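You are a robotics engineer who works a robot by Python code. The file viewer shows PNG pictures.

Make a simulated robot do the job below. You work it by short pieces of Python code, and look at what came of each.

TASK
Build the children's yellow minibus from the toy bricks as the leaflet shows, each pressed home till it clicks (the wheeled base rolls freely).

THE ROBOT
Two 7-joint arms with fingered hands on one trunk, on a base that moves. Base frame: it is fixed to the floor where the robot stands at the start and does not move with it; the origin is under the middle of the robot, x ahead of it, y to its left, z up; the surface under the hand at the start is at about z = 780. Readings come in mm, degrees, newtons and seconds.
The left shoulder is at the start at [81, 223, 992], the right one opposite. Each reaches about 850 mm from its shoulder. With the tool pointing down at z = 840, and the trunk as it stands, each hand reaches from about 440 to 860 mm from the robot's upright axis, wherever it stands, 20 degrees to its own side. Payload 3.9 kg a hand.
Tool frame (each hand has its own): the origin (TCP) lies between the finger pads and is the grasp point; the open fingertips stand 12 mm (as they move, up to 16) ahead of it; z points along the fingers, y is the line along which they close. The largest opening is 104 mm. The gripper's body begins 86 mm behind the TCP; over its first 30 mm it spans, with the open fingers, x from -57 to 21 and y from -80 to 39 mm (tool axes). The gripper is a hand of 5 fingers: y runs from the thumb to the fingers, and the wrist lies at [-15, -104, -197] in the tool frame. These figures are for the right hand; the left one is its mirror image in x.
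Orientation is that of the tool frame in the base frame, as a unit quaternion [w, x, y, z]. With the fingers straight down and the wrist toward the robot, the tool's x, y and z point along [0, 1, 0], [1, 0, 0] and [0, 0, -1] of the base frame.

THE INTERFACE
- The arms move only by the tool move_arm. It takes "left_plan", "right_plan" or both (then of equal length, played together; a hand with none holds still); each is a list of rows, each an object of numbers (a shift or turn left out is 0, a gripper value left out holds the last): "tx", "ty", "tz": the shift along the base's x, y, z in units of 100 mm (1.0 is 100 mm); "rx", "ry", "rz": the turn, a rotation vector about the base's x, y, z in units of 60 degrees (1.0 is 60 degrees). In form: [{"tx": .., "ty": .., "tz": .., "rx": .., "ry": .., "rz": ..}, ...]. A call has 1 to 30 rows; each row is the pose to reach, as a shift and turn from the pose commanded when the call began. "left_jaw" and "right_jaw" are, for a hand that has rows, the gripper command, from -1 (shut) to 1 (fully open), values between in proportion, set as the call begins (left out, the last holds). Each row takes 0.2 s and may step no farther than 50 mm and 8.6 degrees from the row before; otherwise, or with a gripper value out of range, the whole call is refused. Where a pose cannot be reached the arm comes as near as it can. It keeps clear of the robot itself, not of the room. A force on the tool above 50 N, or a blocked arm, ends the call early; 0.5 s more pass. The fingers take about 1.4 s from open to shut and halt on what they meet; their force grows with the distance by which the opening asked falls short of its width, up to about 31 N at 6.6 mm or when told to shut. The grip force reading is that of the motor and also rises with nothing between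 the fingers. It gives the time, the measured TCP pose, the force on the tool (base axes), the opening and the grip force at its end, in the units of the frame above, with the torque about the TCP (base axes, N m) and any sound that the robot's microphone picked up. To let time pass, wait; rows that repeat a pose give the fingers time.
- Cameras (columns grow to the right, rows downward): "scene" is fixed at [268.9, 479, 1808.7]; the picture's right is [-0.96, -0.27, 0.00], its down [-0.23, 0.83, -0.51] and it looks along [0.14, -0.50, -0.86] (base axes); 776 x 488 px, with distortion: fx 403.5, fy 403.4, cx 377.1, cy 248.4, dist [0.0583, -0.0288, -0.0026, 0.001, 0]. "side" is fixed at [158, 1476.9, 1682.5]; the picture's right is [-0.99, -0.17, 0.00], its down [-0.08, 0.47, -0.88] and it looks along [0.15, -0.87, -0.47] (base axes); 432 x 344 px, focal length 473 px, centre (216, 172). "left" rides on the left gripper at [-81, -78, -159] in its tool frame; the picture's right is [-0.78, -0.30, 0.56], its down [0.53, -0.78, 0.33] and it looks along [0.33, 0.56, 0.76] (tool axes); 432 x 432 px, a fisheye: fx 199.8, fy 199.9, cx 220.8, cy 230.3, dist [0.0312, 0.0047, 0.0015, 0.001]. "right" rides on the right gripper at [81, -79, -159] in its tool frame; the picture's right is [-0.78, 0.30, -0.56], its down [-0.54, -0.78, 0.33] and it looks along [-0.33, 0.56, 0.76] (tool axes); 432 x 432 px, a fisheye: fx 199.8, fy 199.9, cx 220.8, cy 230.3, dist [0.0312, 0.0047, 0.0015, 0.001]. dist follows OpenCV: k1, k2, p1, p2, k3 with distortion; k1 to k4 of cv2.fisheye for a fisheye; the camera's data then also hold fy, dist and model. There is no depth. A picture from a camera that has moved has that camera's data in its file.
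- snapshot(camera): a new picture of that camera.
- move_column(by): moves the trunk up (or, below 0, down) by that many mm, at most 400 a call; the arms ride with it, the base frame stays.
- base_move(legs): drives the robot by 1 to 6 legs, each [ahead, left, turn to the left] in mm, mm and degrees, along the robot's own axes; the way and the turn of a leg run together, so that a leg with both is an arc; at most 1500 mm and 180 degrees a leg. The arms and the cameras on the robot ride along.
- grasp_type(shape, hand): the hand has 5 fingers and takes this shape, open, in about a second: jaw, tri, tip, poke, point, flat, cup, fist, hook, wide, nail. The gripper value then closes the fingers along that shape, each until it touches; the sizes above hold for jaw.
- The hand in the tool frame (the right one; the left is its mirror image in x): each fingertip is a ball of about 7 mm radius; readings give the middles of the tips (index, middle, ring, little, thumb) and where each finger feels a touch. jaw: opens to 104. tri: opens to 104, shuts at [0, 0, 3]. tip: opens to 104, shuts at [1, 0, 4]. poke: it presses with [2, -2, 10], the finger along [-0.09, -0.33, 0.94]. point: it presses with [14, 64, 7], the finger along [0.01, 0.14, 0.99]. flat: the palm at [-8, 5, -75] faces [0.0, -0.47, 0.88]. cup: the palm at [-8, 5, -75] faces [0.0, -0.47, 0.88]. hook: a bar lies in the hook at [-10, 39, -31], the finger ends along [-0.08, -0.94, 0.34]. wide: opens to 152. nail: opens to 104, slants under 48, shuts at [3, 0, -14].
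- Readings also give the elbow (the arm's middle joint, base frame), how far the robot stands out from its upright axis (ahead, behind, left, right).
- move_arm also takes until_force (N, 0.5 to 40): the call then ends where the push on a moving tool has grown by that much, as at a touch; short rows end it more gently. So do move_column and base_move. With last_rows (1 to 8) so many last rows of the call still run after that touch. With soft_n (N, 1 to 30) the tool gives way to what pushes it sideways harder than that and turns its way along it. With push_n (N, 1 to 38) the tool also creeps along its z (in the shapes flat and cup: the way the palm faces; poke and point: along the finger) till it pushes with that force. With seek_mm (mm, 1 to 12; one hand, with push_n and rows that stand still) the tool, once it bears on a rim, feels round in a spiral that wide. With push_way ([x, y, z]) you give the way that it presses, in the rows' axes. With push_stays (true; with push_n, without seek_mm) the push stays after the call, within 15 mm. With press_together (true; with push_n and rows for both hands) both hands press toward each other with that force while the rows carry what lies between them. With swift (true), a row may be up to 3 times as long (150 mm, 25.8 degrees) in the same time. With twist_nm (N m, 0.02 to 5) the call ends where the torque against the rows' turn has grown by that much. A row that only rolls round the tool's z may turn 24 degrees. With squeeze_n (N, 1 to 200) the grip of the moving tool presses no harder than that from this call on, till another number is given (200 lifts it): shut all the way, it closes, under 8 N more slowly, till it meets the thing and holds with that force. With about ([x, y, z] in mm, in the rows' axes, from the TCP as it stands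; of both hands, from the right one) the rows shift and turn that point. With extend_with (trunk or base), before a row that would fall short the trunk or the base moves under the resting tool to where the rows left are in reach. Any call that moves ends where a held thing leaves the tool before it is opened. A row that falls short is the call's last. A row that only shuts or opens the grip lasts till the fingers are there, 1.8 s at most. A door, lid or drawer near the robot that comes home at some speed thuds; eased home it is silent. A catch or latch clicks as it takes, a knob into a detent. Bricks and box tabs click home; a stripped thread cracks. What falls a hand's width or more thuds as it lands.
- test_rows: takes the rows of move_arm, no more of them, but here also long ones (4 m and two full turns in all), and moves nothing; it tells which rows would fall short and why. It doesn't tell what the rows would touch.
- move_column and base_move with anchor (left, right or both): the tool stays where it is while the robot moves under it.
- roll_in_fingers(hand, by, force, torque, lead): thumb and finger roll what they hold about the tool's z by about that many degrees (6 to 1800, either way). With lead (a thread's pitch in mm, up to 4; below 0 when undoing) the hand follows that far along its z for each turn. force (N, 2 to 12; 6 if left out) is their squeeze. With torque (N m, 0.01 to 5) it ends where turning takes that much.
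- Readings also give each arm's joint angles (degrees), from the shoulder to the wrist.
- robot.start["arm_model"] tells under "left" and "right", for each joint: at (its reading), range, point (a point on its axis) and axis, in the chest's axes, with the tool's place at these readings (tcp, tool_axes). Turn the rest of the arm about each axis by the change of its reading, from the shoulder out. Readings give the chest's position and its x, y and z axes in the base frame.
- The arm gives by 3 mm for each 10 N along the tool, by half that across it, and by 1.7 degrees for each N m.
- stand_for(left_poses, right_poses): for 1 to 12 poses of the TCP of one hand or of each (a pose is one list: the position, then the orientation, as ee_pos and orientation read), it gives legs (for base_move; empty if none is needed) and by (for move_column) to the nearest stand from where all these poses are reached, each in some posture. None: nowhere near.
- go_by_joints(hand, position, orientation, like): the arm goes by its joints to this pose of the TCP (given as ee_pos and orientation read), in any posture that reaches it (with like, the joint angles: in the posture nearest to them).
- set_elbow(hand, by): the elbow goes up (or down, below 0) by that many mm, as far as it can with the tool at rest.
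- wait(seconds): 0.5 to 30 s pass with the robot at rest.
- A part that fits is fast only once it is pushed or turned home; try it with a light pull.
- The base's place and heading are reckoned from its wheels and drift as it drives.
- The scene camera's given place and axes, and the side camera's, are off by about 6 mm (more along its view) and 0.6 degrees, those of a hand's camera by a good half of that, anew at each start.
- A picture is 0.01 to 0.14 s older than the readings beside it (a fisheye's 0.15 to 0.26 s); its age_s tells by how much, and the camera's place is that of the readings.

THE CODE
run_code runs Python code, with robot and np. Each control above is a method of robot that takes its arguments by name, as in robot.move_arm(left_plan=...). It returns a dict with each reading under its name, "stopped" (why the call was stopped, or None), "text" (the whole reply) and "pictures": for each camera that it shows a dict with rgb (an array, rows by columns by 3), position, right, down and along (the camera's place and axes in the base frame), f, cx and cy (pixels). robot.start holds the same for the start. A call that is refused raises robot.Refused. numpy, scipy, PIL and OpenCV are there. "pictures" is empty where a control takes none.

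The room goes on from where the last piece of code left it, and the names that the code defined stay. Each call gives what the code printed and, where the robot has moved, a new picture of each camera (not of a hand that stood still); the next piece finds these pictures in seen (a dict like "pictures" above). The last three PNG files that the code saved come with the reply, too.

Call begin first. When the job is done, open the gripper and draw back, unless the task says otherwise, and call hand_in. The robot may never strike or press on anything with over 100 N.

Request:
begin()

```text
The code runs in /workdir/runs/start0.
time_s: 0.0
left_ee_pos: [502.3, 27.2, 1062.2]
left_orientation: [-0.001, 0.707, 0.708, -0.001]
left_force: [-0.2, 0.0, 0.3]
left_ft_torque: [-0.01, -0.03, 0.0]
left_grip_width: 103.8
left_gripper_force: 0.1
left_shape: jaw
left_fingertips: [[-6.6, 57.7, 2.9], [11.4, 58.9, 3.1], [27.8, 60.0, -0.4], [43.5, 57.0, -19.7], [0.4, -59.3, 1.9]]
left_joint angles: [121.7, 16.5, -59.6, 96.3, 72.1, -115.3, 70.8]
left_elbow: [380.8, 297.2, 1098.7]
right_ee_pos: [429.6, -426.5, 1045.7]
right_orientation: [-0.001, 0.707, 0.707, 0.001]
right_force: [-0.2, 0.1, 0.4]
right_ft_torque: [0.01, 0.04, -0.01]
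right_grip_width: 103.5
right_gripper_force: 0.1
right_shape: jaw
right_fingertips: [[5.7, 58.7, 2.8], [-11.3, 59.4, 3.2], [-27.9, 58.7, -0.1], [-43.0, 56.9, -19.2], [-0.8, -59.3, 1.6]]
right_joint angles: [92.0, 71.7, -19.2, 106.2, 82.1, -115.3, 23.7]
right_elbow: [191.8, -533.1, 986.6]
trunk travel left (down, up): [-125.0, 266.0]
robot x, y, heading: [-0.3, -0.6, 0.1]
stands out: [578.0, 439.0, 369.0, 606.0]
chest position: [44.0, -1.7, 1001.7]
chest axes: [[0.968, 0.0004, -0.2509], [0.0, 1.0, 0.0018], [0.2509, -0.0017, 0.968]]
at 0 s; pictures: scene, right, left, side
```

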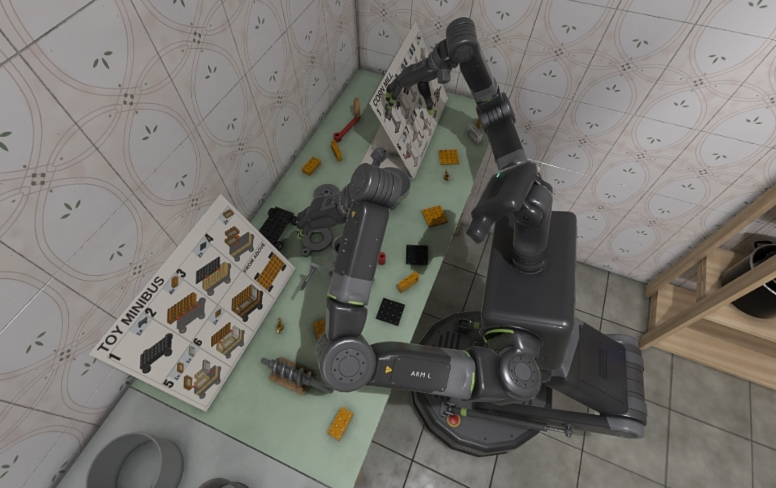

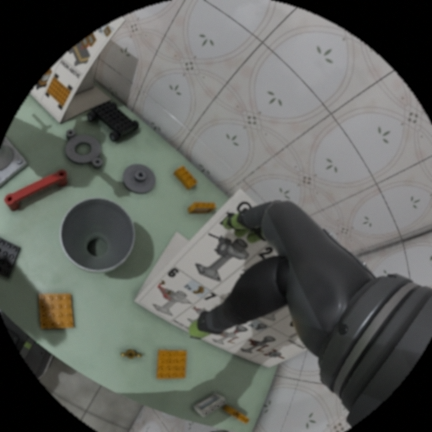

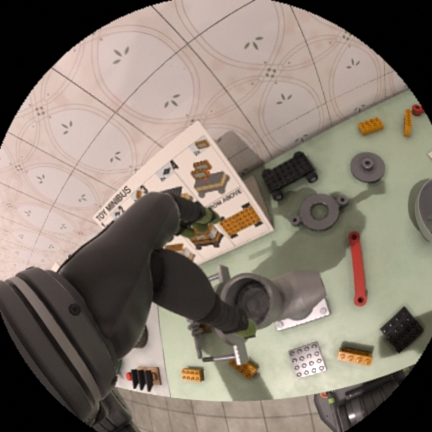

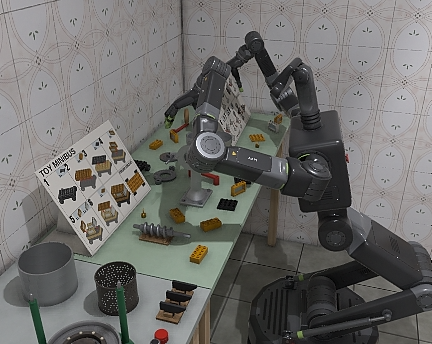

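```python
from PIL import Image
import cv2, json
print(robot.start.keys())
P=robot.start['pictures']
for k,v in P.items():
    print(k,{a:(b if a!='rgb' else b.shape) for a,b in v.items()})
def crop(img,box,s,name):
    im=Image.fromarray(img).crop(box)
    im=im.resize((int(im.width*s),int(im.height*s)),Image.LANCZOS)
    im.save(name)
crop(P['scene']['rgb'],(80,180,310,420),5,'a.png')
crop(P['scene']['rgb'],(240,60,520,460),3.2,'b.png')
crop(P['side']['rgb'],(20,100,300,290),5,'c.png')
print(robot.start['arm_model'])
```

```text
dict_keys(['stopped', 'text', 'time_s', 'left_ee_pos', 'left_orientation', 'left_force', 'left_ft_torque', 'left_grip_width', 'left_gripper_force', 'left_shape', 'left_fingertips', 'left_joint angles', 'left_elbow', 'right_ee_pos', 'right_orientation', 'right_force', 'right_ft_torque', 'right_grip_width', 'right_gripper_force', 'right_shape', 'right_fingertips', 'right_joint angles', 'right_elbow', 'trunk travel left (down, up)', 'robot x, y, heading', 'stands out', 'chest position', 'chest axes', 'pictures', 'arm_model'])
scene {'position': array([ 268.9,  479. , 1808.7]), 'right': array([-0.9629, -0.2698,  0.    ]), 'down': array([-0.2314,  0.8256, -0.5146]), 'along': array([ 0.1388, -0.4955, -0.8574]), 'f': 403.5, 'cx': 377.1, 'cy': 248.4, 'fy': 403.4, 'dist': array([ 0.0583, -0.0288, -0.0026,  0.001 ,  0.    ]), 'model': 'radial', 'age_s': 0.041, 'rgb': (488, 776, 3)}
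right {'position': array([ 350.7, -345. , 1204.3]), 'right': array([ 0.2973, -0.7764,  0.5558]), 'down': array([-0.7774, -0.5348, -0.3312]), 'along': array([ 0.5543, -0.3336, -0.7626]), 'f': 199.8, 'cx': 220.8, 'cy': 230.3, 'fy': 199.9, 'dist': array([0.0312, 0.0047, 0.0015, 0.001 ]), 'model': 'fisheye', 'age_s': 0.225, 'rgb': (432, 432, 3)}
left {'position': array([ 423.8,  -53.8, 1221. ]), 'right': array([-0.2972, -0.775 , -0.5577]), 'down': array([-0.7774,  0.5355, -0.3298]), 'along': array([ 0.5542,  0.3356, -0.7617]), 'f': 199.8, 'cx': 220.8, 'cy': 230.3, 'fy': 199.9, 'dist': array([0.0312, 0.0047, 0.0015, 0.001 ]), 'model': 'fisheye', 'age_s': 0.181, 'rgb': (432, 432, 3)}
side {'position': array([ 158. , 1476.9, 1682.5]), 'right': array([-0.9855, -0.1696,  0.    ]), 'down': array([-0.0802,  0.4662, -0.881 ]), 'along': array([ 0.1495, -0.8683, -0.473 ]), 'f': 472.6, 'cx': 216.0, 'cy': 172.0, 'age_s': 0.044, 'rgb': (344, 432, 3)}
{'left': {'at': [121.73, 16.46, -59.58, 96.35, 72.09, -115.28, 70.76], 'range': [[-66.0, 170.0], [-23.0, 147.0], [-147.0, 147.0], [2.0, 144.0], [-164.0, 164.0], [-115.0, 115.0], [-172.0, 172.0]], 'point': [[37.8, 155.3, 0.0], [37.8, 224.8, -0.2], [117.9, 252.7, 49.5], [303.5, 301.3, 176.7], [305.1, 222.6, 236.5], [274.3, 47.4, 339.5], [317.4, 47.3, 305.4]], 'axis': [[-0.0004, -1.0, 0.0017], [-0.5277, 0.0017, 0.8494], [-0.8147, -0.2839, -0.5056], [0.5767, -0.487, -0.6559], [0.1497, 0.8523, -0.5012], [-0.5868, -0.3314, -0.7388], [-0.7835, 0.0019, 0.6214]], 'slides': [False, False, False, False, False, False, False], 'tcp': [425.1, 31.9, 175.0], 'tool_axes': [[0.0003, 1.0, -0.0027], [0.9678, 0.0004, 0.2518], [0.2518, -0.0027, -0.9678]]}, 'right': {'at': [91.97, 71.7, -19.2, 106.19, 82.07, -115.34, 23.67], 'range': [[-66.0, 170.0], [-23.0, 147.0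], [-147.0, 147.0], [2.0, 144.0], [-164.0, 164.0], [-115.0, 115.0], [-172.0, 172.0]], 'point': [[37.7, -151.8, 0.5], [37.6, -221.3, 0.6], [68.4, -314.6, 1.9], [145.8, -530.3, 24.0], [170.7, -512.6, 118.0], [207.5, -437.4, 305.8], [250.6, -437.5, 271.6]], 'axis': [[-0.0004, -1.0, 0.0017], [0.0366, -0.0017, -0.9993], [0.3133, -0.9496, 0.0131], [-0.9082, -0.2956, 0.2963], [0.179, 0.3654, 0.9135], [0.2493, -0.915, 0.3172], [0.7835, -0.002, -0.6214]], 'slides': [False, False, False, False, False, False, False], 'tcp': [358.3, -422.9, 141.2], 'tool_axes': [[0.0002, 1.0, -0.0029], [0.9678, 0.0005, 0.2518], [0.2518, -0.0028, -0.9678]]}}
at 0 s; pictures: a.png, b.png, c.png
```

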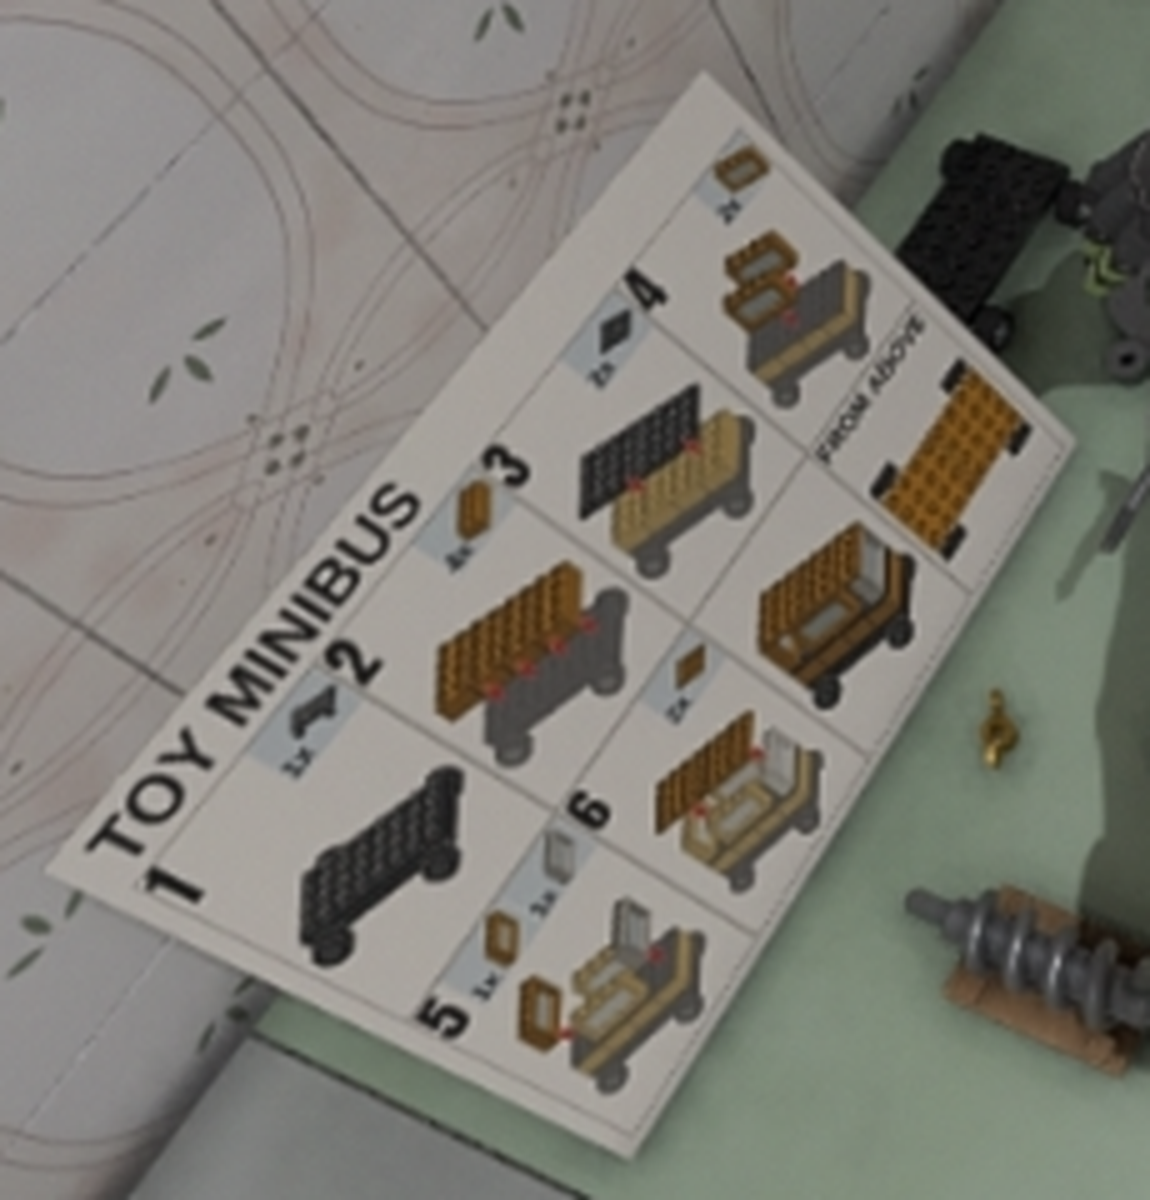

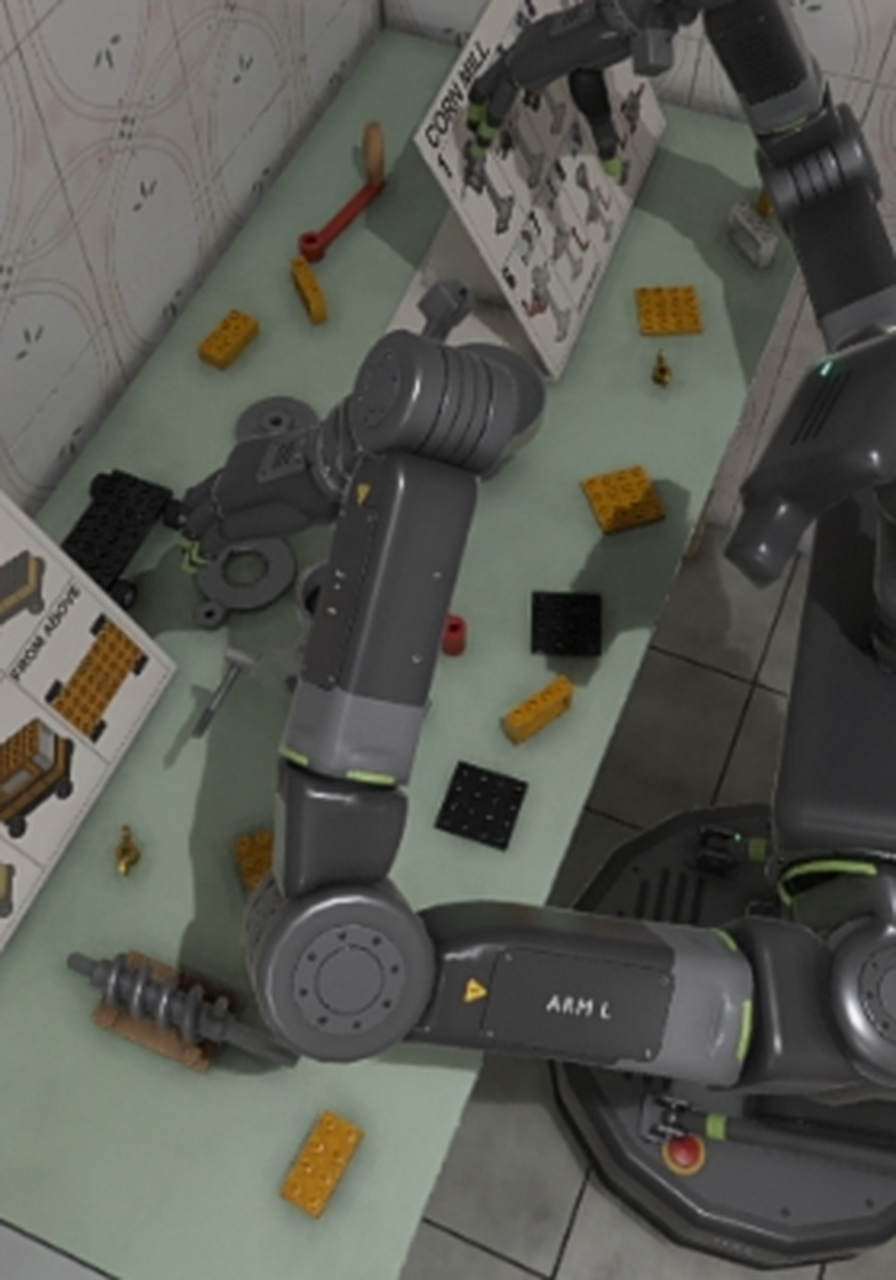

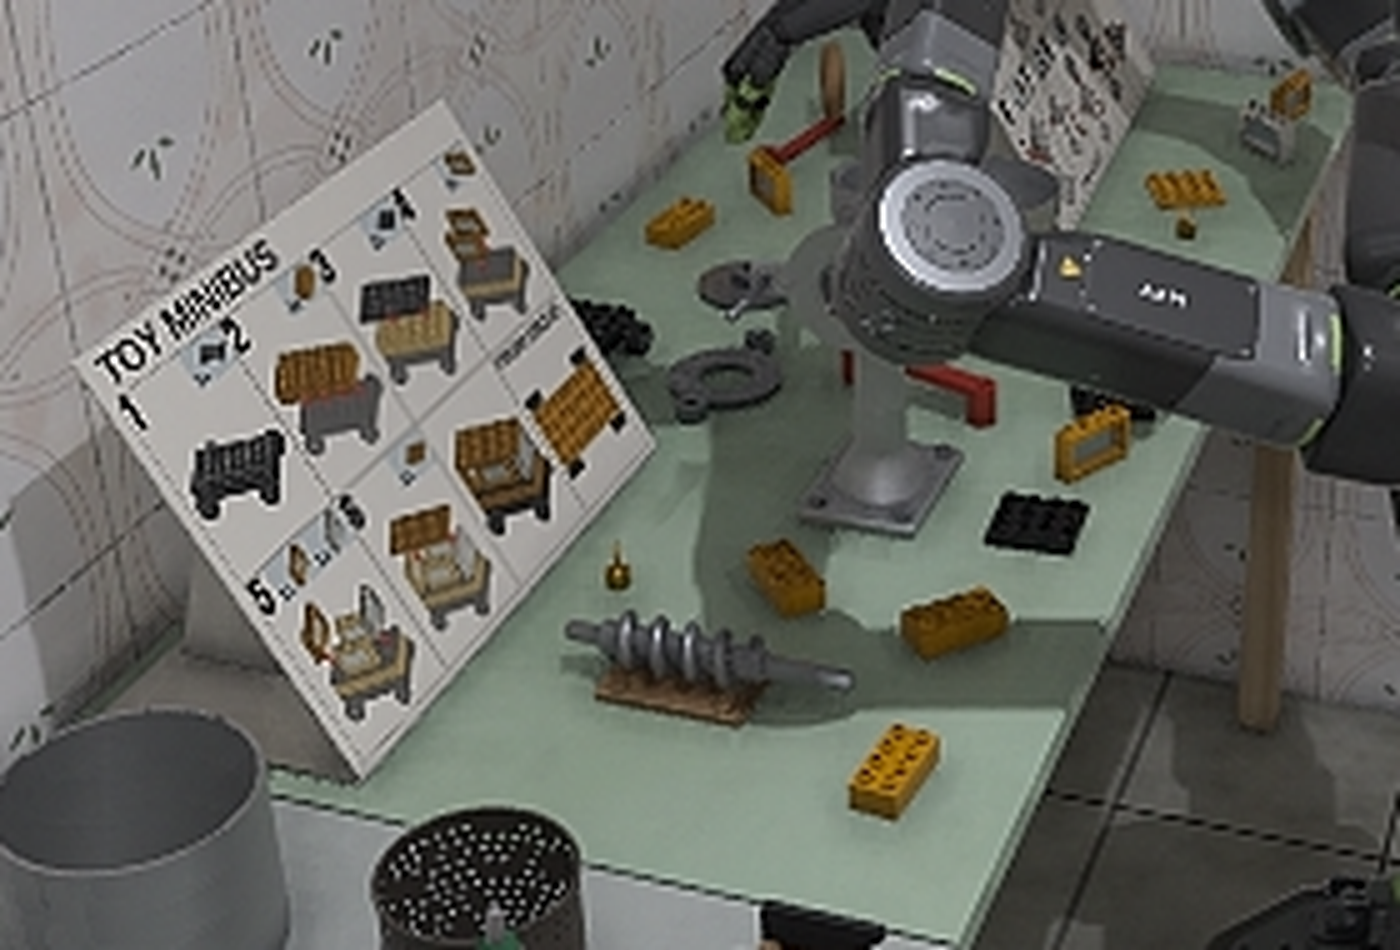

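```python
lib = r'''
import numpy as np, cv2
from PIL import Image, ImageDraw
from scipy.spatial.transform import Rotation as Rot
def camR(c): return np.stack([c['right'],c['down'],c['along']],1)
def proj(c,X):
    X=np.asarray(X,float); sh=X.shape[:-1]; X=X.reshape(-1,3)
    p=(X-np.asarray(c['position']))@camR(c)
    fx=c['f']; fy=c.get('fy',fx); m=c.get('model')
    if m=='fisheye':
        r=np.hypot(p[:,0],p[:,1]); th=np.arctan2(r,p[:,2]); k=c['dist']
        td=th*(1+k[0]*th**2+k[1]*th**4+k[2]*th**6+k[3]*th**8)
        s=td/np.maximum(r,1e-9); u=p[:,0]*s; v=p[:,1]*s
    else:
        z=np.where(p[:,2]>1e-6,p[:,2],1e-6)
        x=p[:,0]/z; y=p[:,1]/z
        if m=='radial':
            k1,k2,p1,p2,k3=c['dist']; r2=np.minimum(x*x+y*y,3.0)
            g=1+k1*r2+k2*r2**2+k3*r2**3
            u=x*g+2*p1*x*y+p2*(r2+2*x*x); v=y*g+p1*(r2+2*y*y)+2*p2*x*y
        else: u,v=x,y
    return np.stack([u*fx+c['cx'],v*fy+c['cy']],-1).reshape(sh+(2,))
def ray(c,uv):
    uv=np.asarray(uv,float); sh=uv.shape[:-1]; uv=uv.reshape(-1,2)
    fx=c['f']; fy=c.get('fy',fx); m=c.get('model')
    u=(uv[:,0]-c['cx'])/fx; v=(uv[:,1]-c['cy'])/fy
    if m=='fisheye':
        td=np.hypot(u,v); th=td.copy(); k=c['dist']
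        for _ in range(20): th=td/(1+k[0]*th**2+k[1]*th**4+k[2]*th**6+k[3]*th**8)
        s=np.sin(th)/np.maximum(td,1e-9); d=np.stack([u*s,v*s,np.cos(th)],1)
    else:
        x,y=u.copy(),v.copy()
        if m=='radial':
            k1,k2,p1,p2,k3=c['dist']
            for _ in range(20):
                r2=x*x+y*y; g=1+k1*r2+k2*r2**2+k3*r2**3
                x=(u-2*p1*x*y-p2*(r2+2*x*x))/g; y=(v-p1*(r2+2*y*y)-2*p2*x*y)/g
        d=np.stack([x,y,np.ones_like(x)],1); d/=np.linalg.norm(d,axis=1)[:,None]
    return (d@camR(c).T).reshape(sh+(3,))
def onz(c,uv,z):
    d=ray(c,uv); o=np.asarray(c['position']); t=(z-o[2])/d[...,2]
    return o+d*t[...,None]
def tri(obs):
    A=np.zeros((3,3)); b=np.zeros(3)
    for c,uv in obs:
        d=ray(c,uv); M=np.eye(3)-np.outer(d,d); A+=M; b+=M@np.asarray(c['position'])
    X=np.linalg.solve(A,b)
    return X,[np.round(proj(c,X)-np.asarray(uv),1) for c,uv in obs]
def sample(c,X,interp=cv2.INTER_CUBIC):
    uv=proj(c,X).astype(np.float32)
    return cv2.remap(c['rgb'],uv[...,0],uv[...,1],interp,borderMode=cv2.BORDER_CONSTANT)
def gam(img,g):
    return (255*(np.asarray(img)/255.)**g).astype(np.uint8)
def ortho(c,x0,x1,y0,y1,z,s,name=None,grid=50,g=1.0):
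    # picture: up = +x, left = +y
    W=int((y1-y0)*s); H=int((x1-x0)*s)
    yy=y1-(np.arange(W)+.5)/s; xx=x1-(np.arange(H)+.5)/s
    X=np.stack(np.broadcast_arrays(xx[:,None],yy[None,:],np.full((H,W),float(z))),-1)
    im=Image.fromarray(gam(sample(c,X),g))
    if grid:
        d=ImageDraw.Draw(im,'RGBA')
        for x in np.arange(np.ceil(x0/grid)*grid,x1,grid):
            d.line([(0,(x1-x)*s),(W,(x1-x)*s)],fill=(0,0,255,60)); d.text((2,(x1-x)*s),str(int(x)),fill=(255,0,0,255))
        for y in np.arange(np.ceil(y0/grid)*grid,y1,grid):
            d.line([((y1-y)*s,0),((y1-y)*s,H)],fill=(0,0,255,60)); d.text(((y1-y)*s+2,2),str(int(y)),fill=(255,0,0,255))
    if name: im.save(name)
    return im
def virt(c,target,fov,size=900,up=(0,0,1),name=None,g=1.0):
    # a pinhole view from the camera's place toward target
    o=np.asarray(c['position']); a=np.asarray(target,float)-o; a/=np.linalg.norm(a)
    r=np.cross(a,np.asarray(up,float)); r/=np.linalg.norm(r); dn=np.cross(a,r)
    f=size/2/np.tan(np.radians(fov/2)); t=(np.arange(size)-(size-1)/2)/f
    X=o+100*(a+t[None,:,None]*r+t[:,None,None]*dn)
    img=gam(sample(c,X),g)
    v=dict(position=o,right=r,down=dn,along=a,f=f,cx=(size-1)/2,cy=(size-1)/2,rgb=img)
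    if name: Image.fromarray(img).save(name)
    return v
def crop(img,box,s,name=None,g=1.0):
    im=Image.fromarray(gam(img,g)).crop(box)
    im=im.resize((int(im.width*s),int(im.height*s)),Image.BICUBIC)
    if name: im.save(name)
    return im
def q2R(q): return Rot.from_quat([q[1],q[2],q[3],q[0]]).as_matrix()
def R2q(R):
    q=Rot.from_matrix(R).as_quat(); return [float(q[3]),float(q[0]),float(q[1]),float(q[2])]
def Rz(a): return Rot.from_euler('z',a,degrees=True).as_matrix()
def Rx(a): return Rot.from_euler('x',a,degrees=True).as_matrix()
def Ry(a): return Rot.from_euler('y',a,degrees=True).as_matrix()
RD=np.array([[0,1,0],[1,0,0],[0,0,-1.]])
'''
open('lib.py','w').write(lib); exec(lib)
np.set_printoptions(precision=2,suppress=True,linewidth=160)
P=robot.start['pictures']
ortho(P['scene'],250,950,-900,700,785,1.0,'a.png')
ortho(P['left'],250,950,-500,500,785,1.5,'b.png')
ortho(P['right'],250,950,-850,150,785,1.5,'c.png')
sc=P['scene'];sd=P['side']
for a,b in [((80+48/5,180+870/5),(20+72/5,100+358/5)),((80+703/5,180+70/5),(20+442/5,100+100/5)),((80+1076/5,180+440/5),(20+658/5,100+447/5)),((80+632/5,180+1160/5),(20+362/5,100+778/5))]:
    print(tri([(sc,np.array(a)-.5),(sd,np.array(b)-.5)]))
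```

```text
(array([ 855.06,  407.4 , 1051.64]), [array([-5. , -0.9]), array([2.6, 1.4])])
(array([ 798.32,   -6.41, 1048.61]), [array([-2.7, -1. ]), array([1.6, 0.7])])
(array([649.05,  16.39, 791.95]), [array([-2.1, -0.5]), array([1.6, 0.3])])
(array([706.23, 430.28, 794.82]), [array([-3.5, -0.5]), array([2.6, 0.7])])
at 0 s; pictures: a.png, b.png, c.png
```

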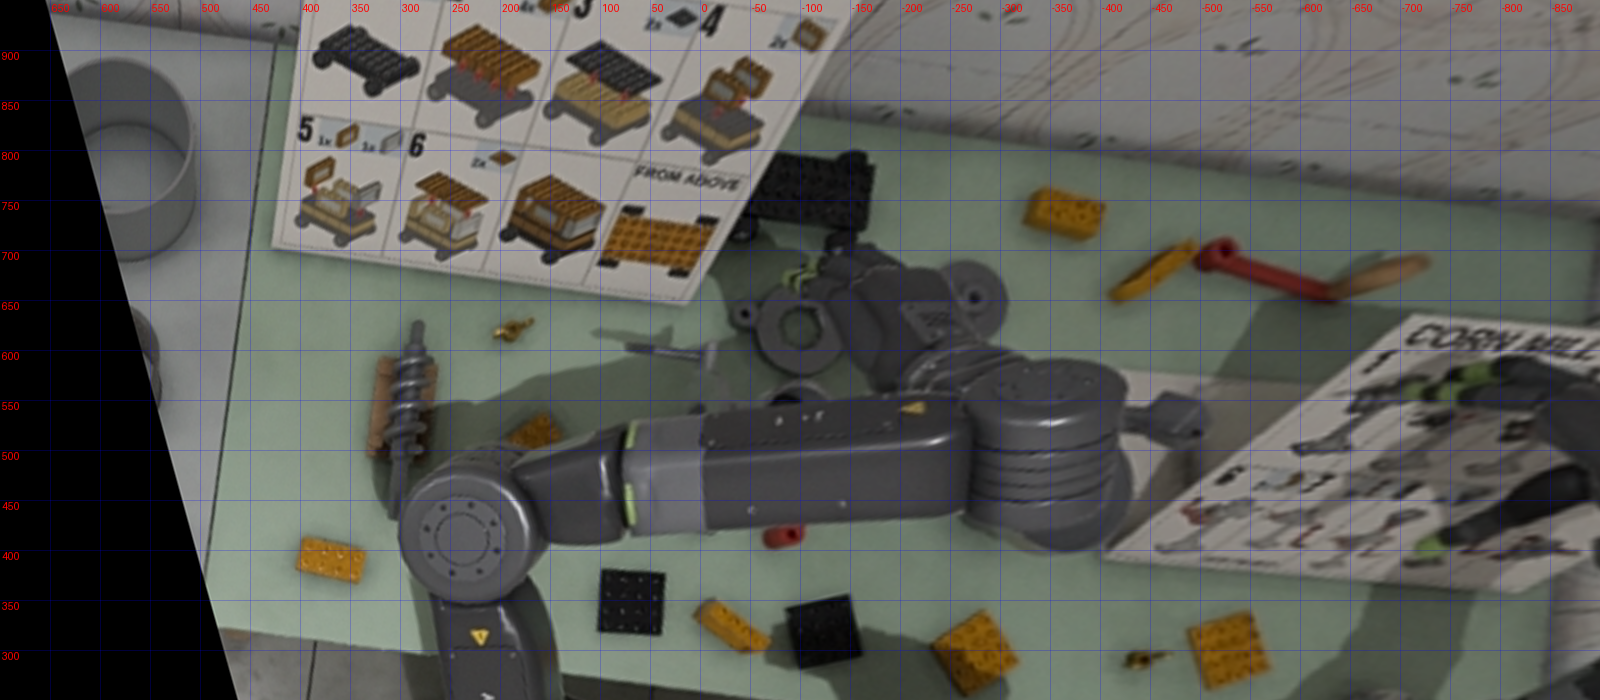

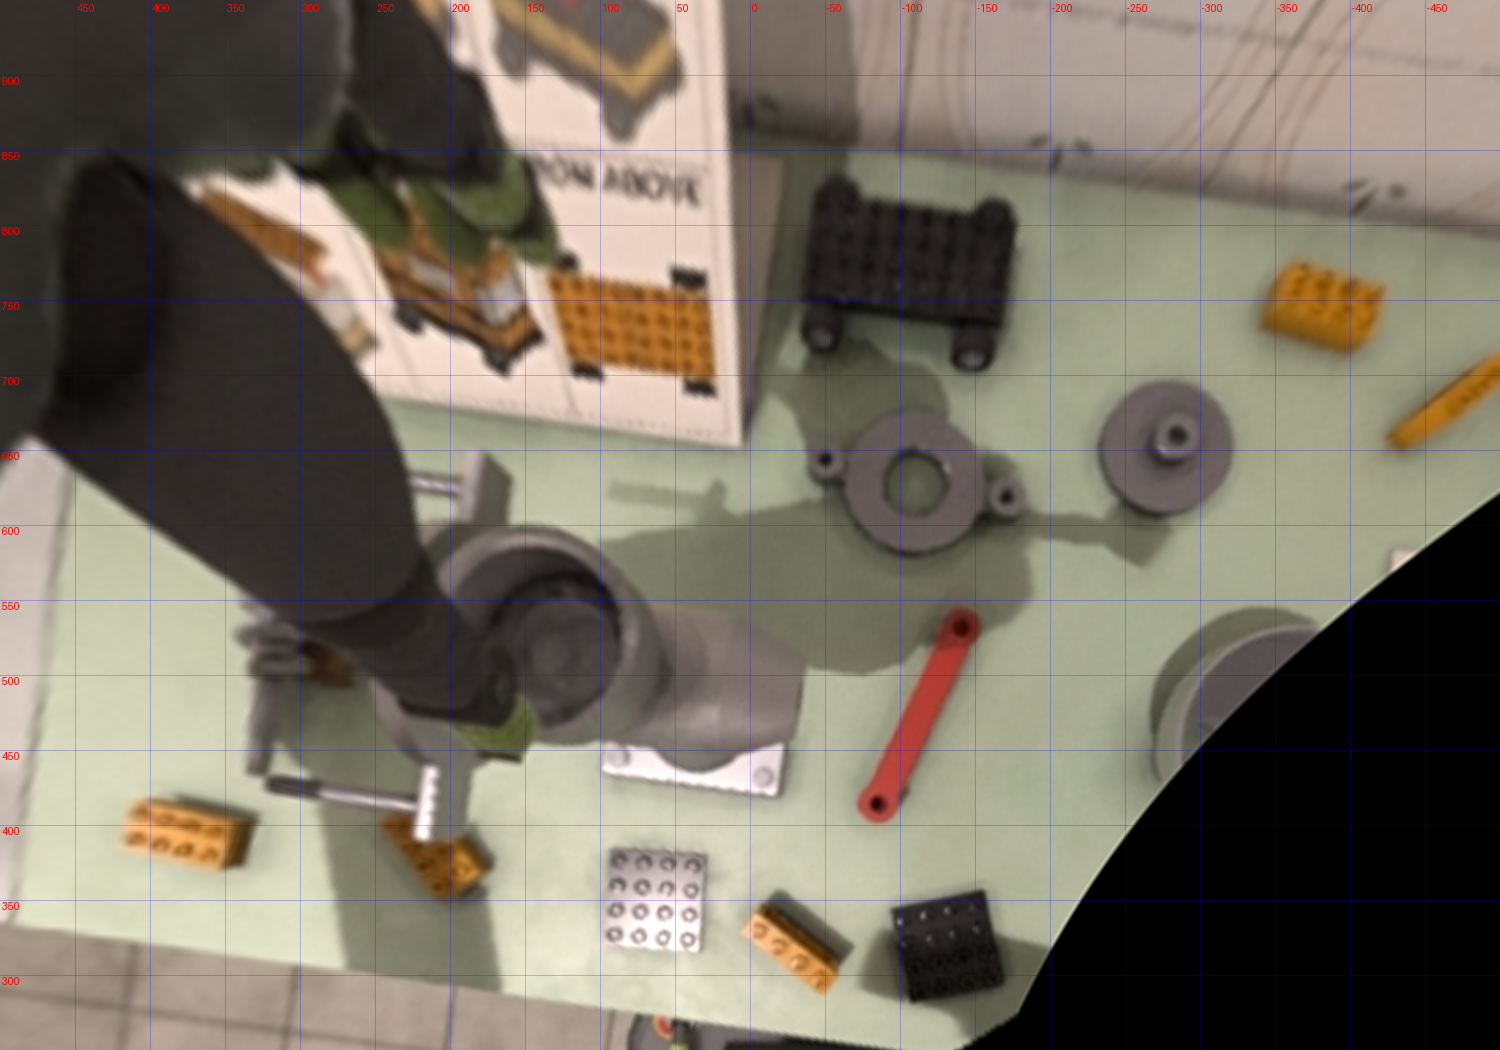

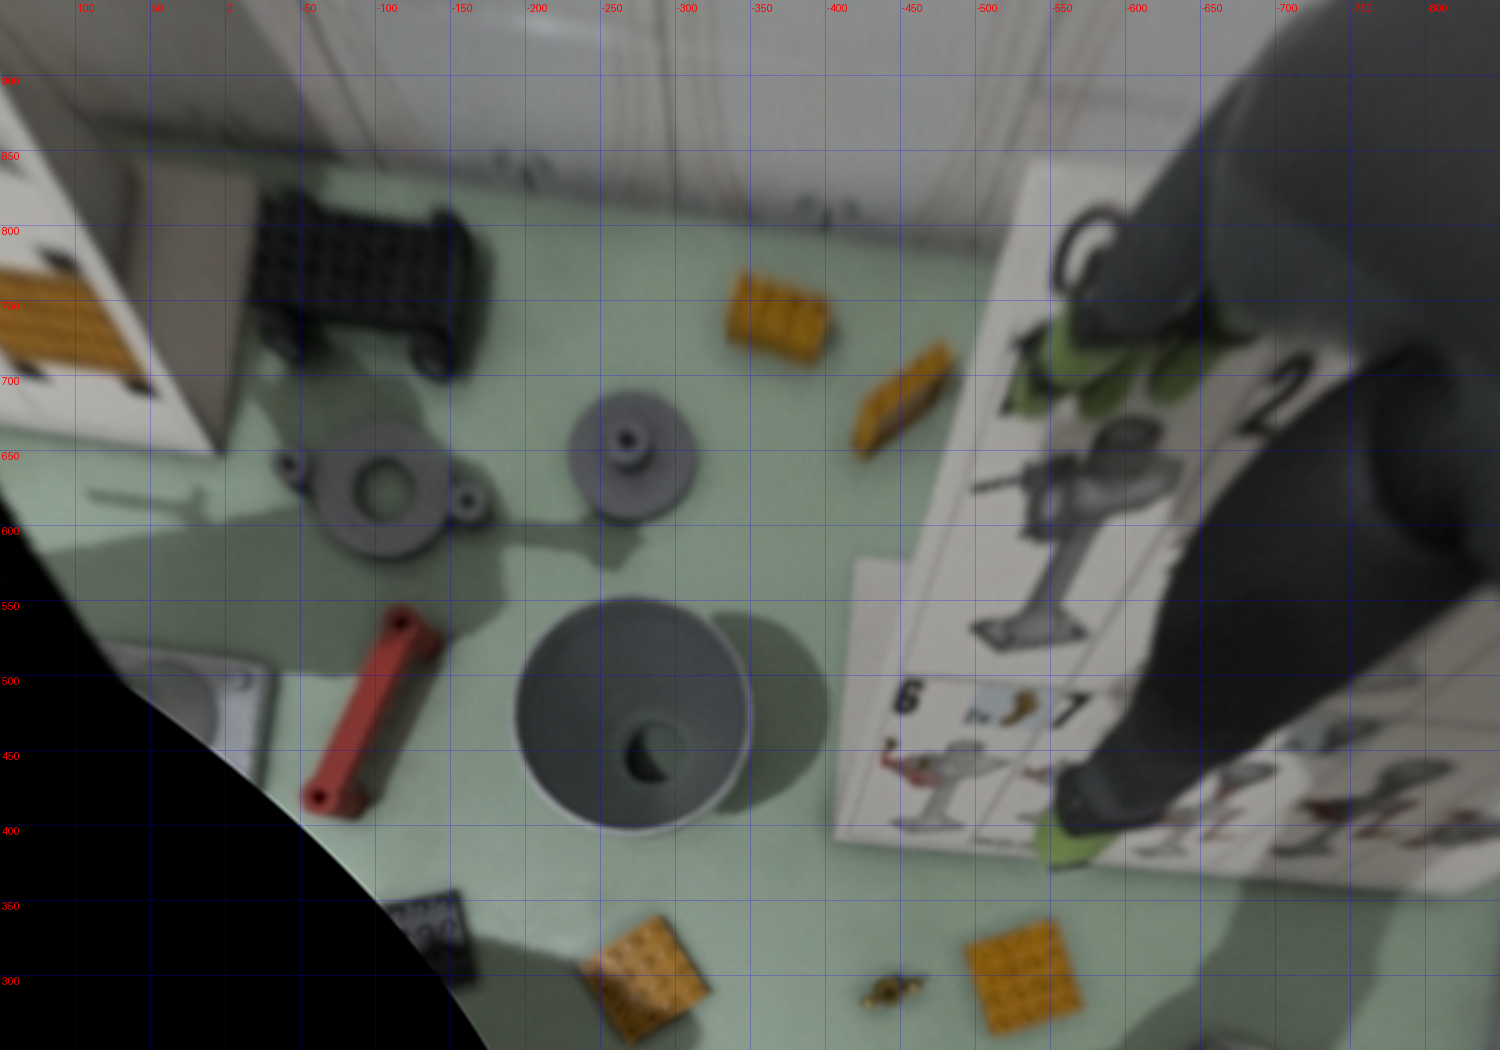

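```python
import time
def rect4(c,uv4,W,H,z_corners=None):
    # homography in undistorted coordinates
    d=ray(c,np.array(uv4,float))@camR(c); n=d[:,:2]/d[:,2:]
    Hm=cv2.getPerspectiveTransform(np.float32([[0,0],[W,0],[W,H],[0,H]]),np.float32(n))
    xx,yy=np.meshgrid(np.arange(W),np.arange(H)); p=np.stack([xx,yy,np.ones_like(xx)],-1)@Hm.T
    p=p/p[...,2:]
    X=np.asarray(c['position'])+100*p@camR(c).T
    return sample(c,X,cv2.INTER_LANCZOS4)
uv=[(80+48/5,180+870/5),(80+703/5,180+70/5),(80+1076/5,180+440/5),(80+632/5,180+1160/5)]
ims=[robot.snapshot(camera='scene') for i in range(4)]
print(ims[0].keys())
c=dict(ims[0]['pictures']['scene']); c['rgb']=np.mean([i['pictures']['scene']['rgb'] for i in ims],0).astype(np.uint8)
Image.fromarray(rect4(c,np.array(uv)-.5,1680,1188)).save('a.png')
ortho(c,100,950,-1000,-200,785,1.5,'b.png')
print(ims[-1]['text'])
```

```text
dict_keys(['stopped', 'text', 'taken', 'pictures'])
taken
at 0 s; pictures: a.png, b.png
```

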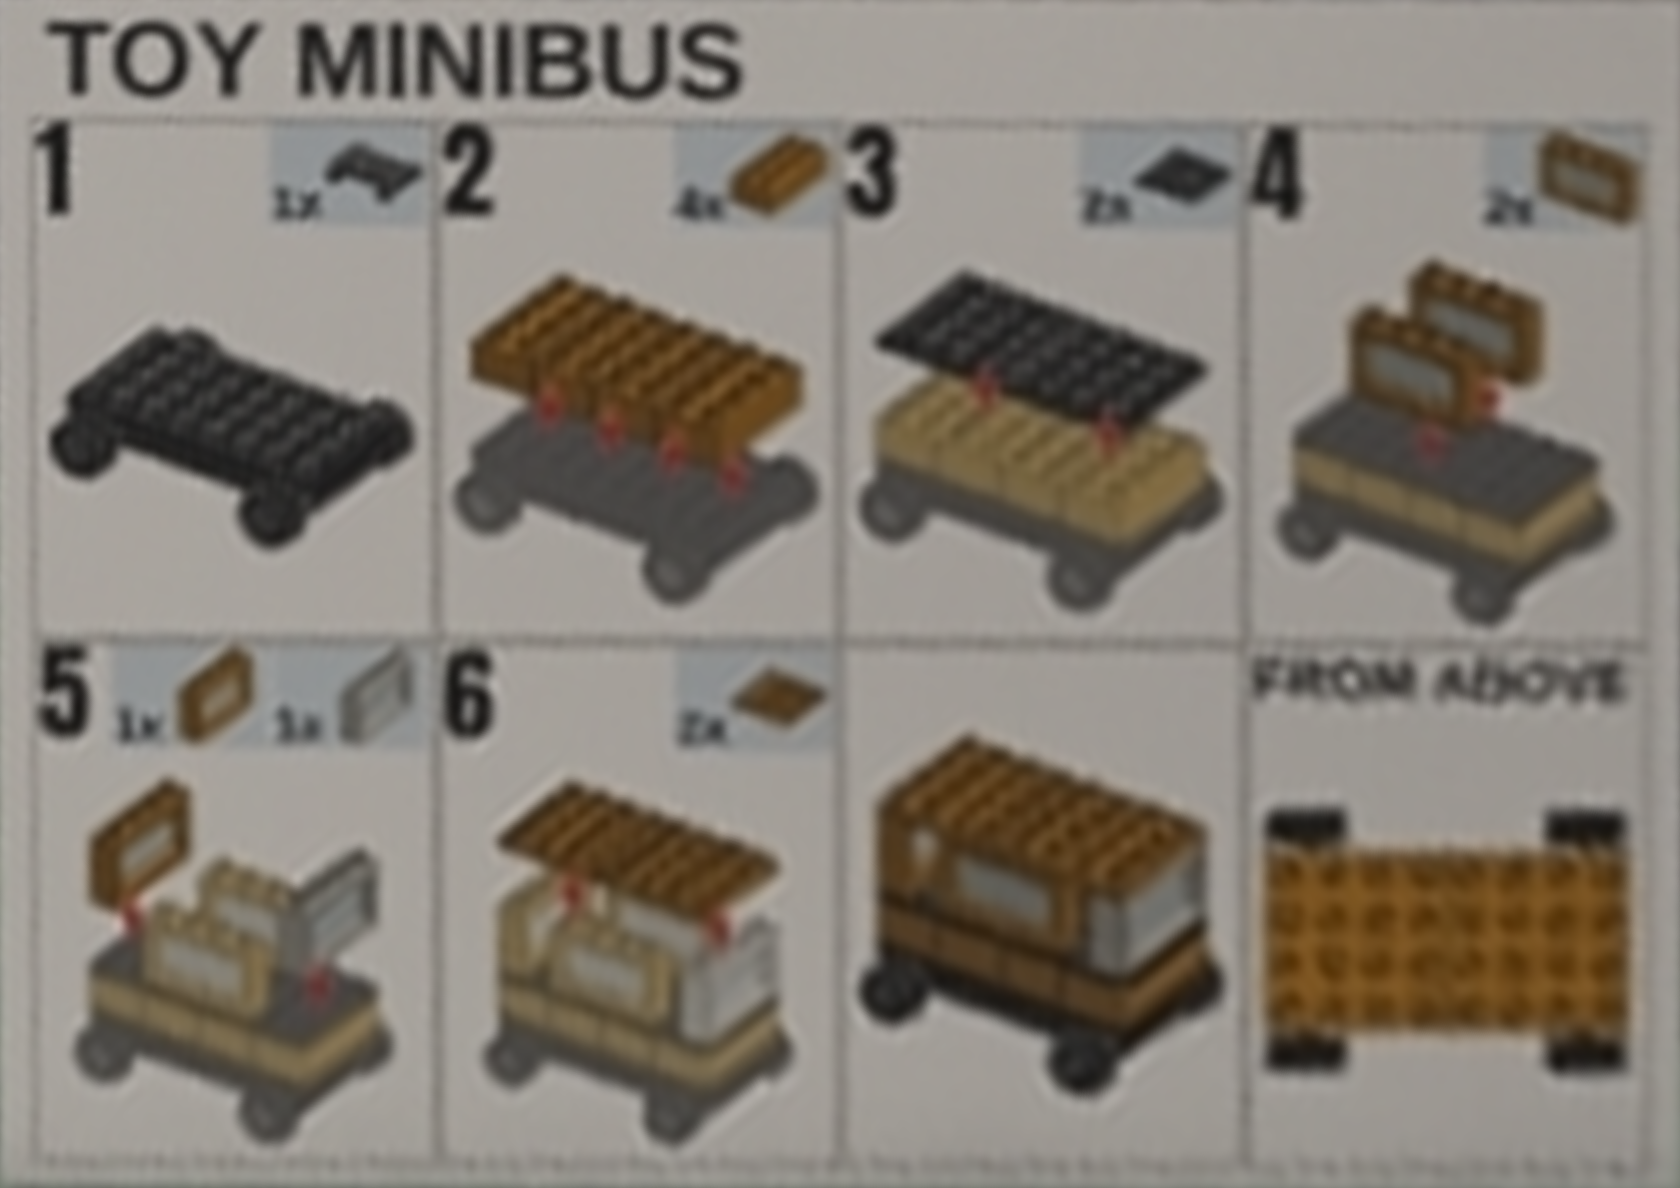

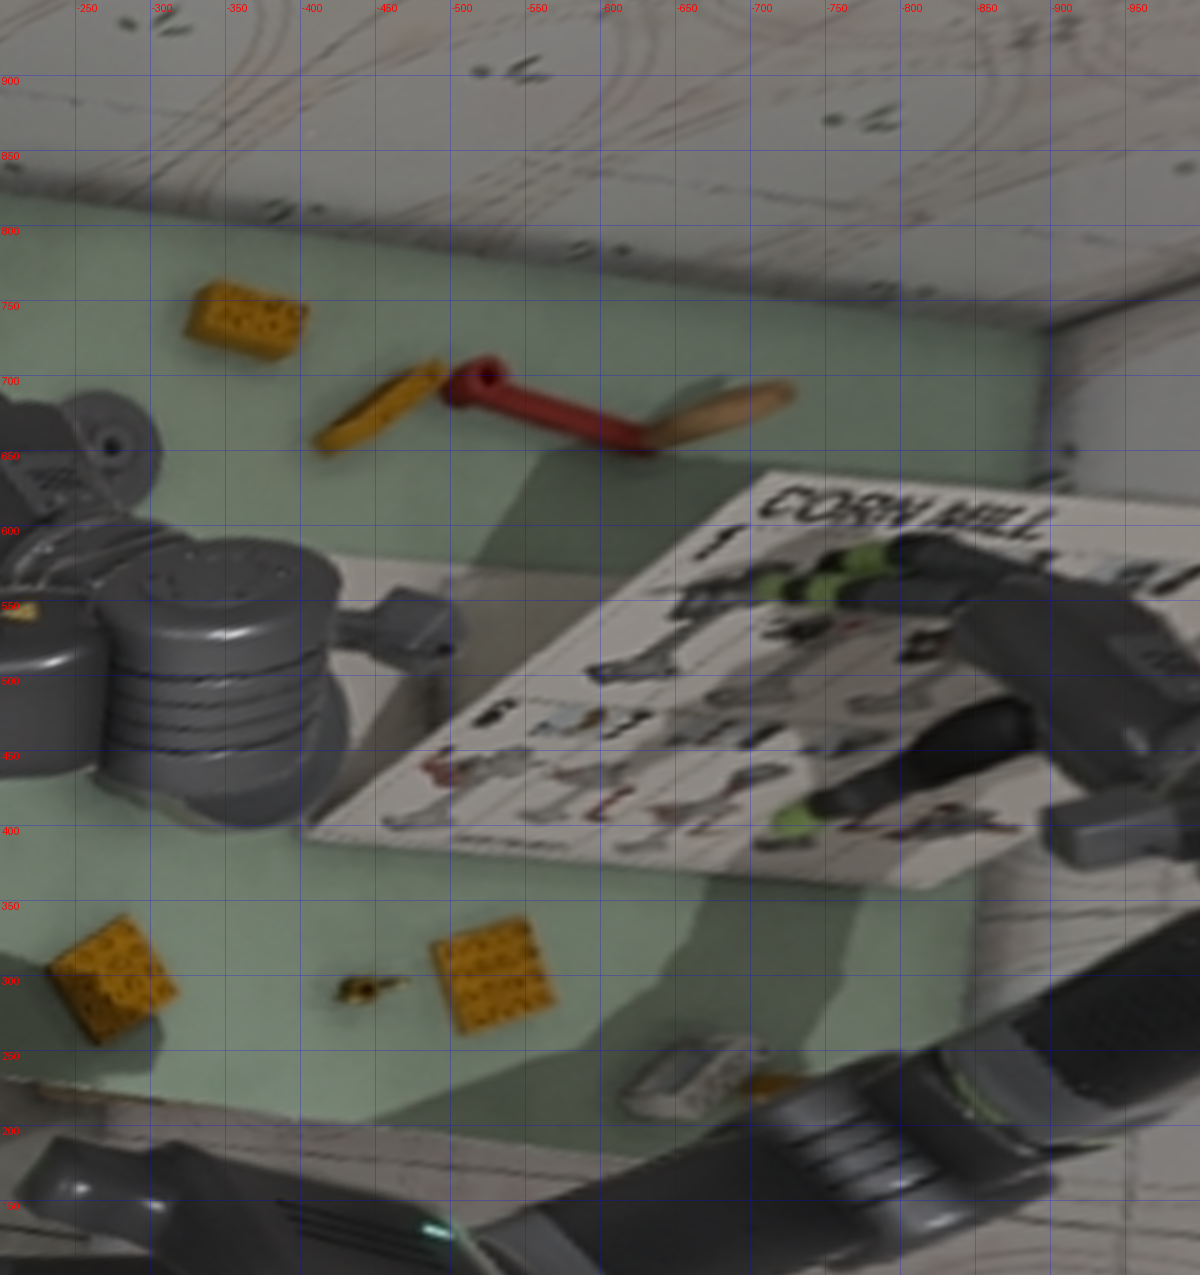

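```python
r=robot.move_column(by=150)
print(r['text'])
```

```text
time_s: 2.5
left_ee_pos: [503.6, 27.5, 1211.1]
left_orientation: [-0.001, 0.707, 0.708, -0.001]
left_force: [0.0, 0.2, -0.4]
left_ft_torque: [0.01, 0.03, -0.01]
left_grip_width: 103.8
left_gripper_force: 0.0
left_shape: jaw
left_fingertips: [[-6.6, 57.7, 2.9], [11.4, 58.9, 3.1], [27.8, 60.0, -0.4], [43.5, 57.0, -19.7], [0.4, -59.3, 1.9]]
left_joint angles: [102.3, 11.9, -53.6, 87.2, 58.3, -115.1, 59.2]
left_elbow: [343.9, 277.0, 1215.1]
right_ee_pos: [430.0, -426.9, 1194.7]
right_orientation: [-0.002, 0.707, 0.707, -0.003]
right_force: [0.0, 0.9, 0.0]
right_ft_torque: [0.03, 0.02, 0.01]
right_grip_width: 103.5
right_gripper_force: 0.2
right_shape: jaw
right_fingertips: [[5.7, 58.7, 2.8], [-11.3, 59.4, 3.2], [-27.9, 58.7, -0.1], [-43.0, 56.9, -19.2], [-0.8, -59.3, 1.6]]
right_joint angles: [79.7, 63.4, -20.9, 99.3, 72.0, -114.0, 19.1]
right_elbow: [180.4, -512.0, 1138.7]
trunk travel left (down, up): [-275.0, 116.0]
robot x, y, heading: [-0.3, -0.6, 0.1]
stands out: [579.0, 382.0, 347.0, 589.0]
chest position: [-12.3, -1.8, 1157.4]
chest axes: [[0.9985, 0.0001, -0.0541], [0.0, 1.0, 0.0019], [0.0541, -0.0019, 0.9985]]
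at 2 s; pictures: scene, right, left, side
```

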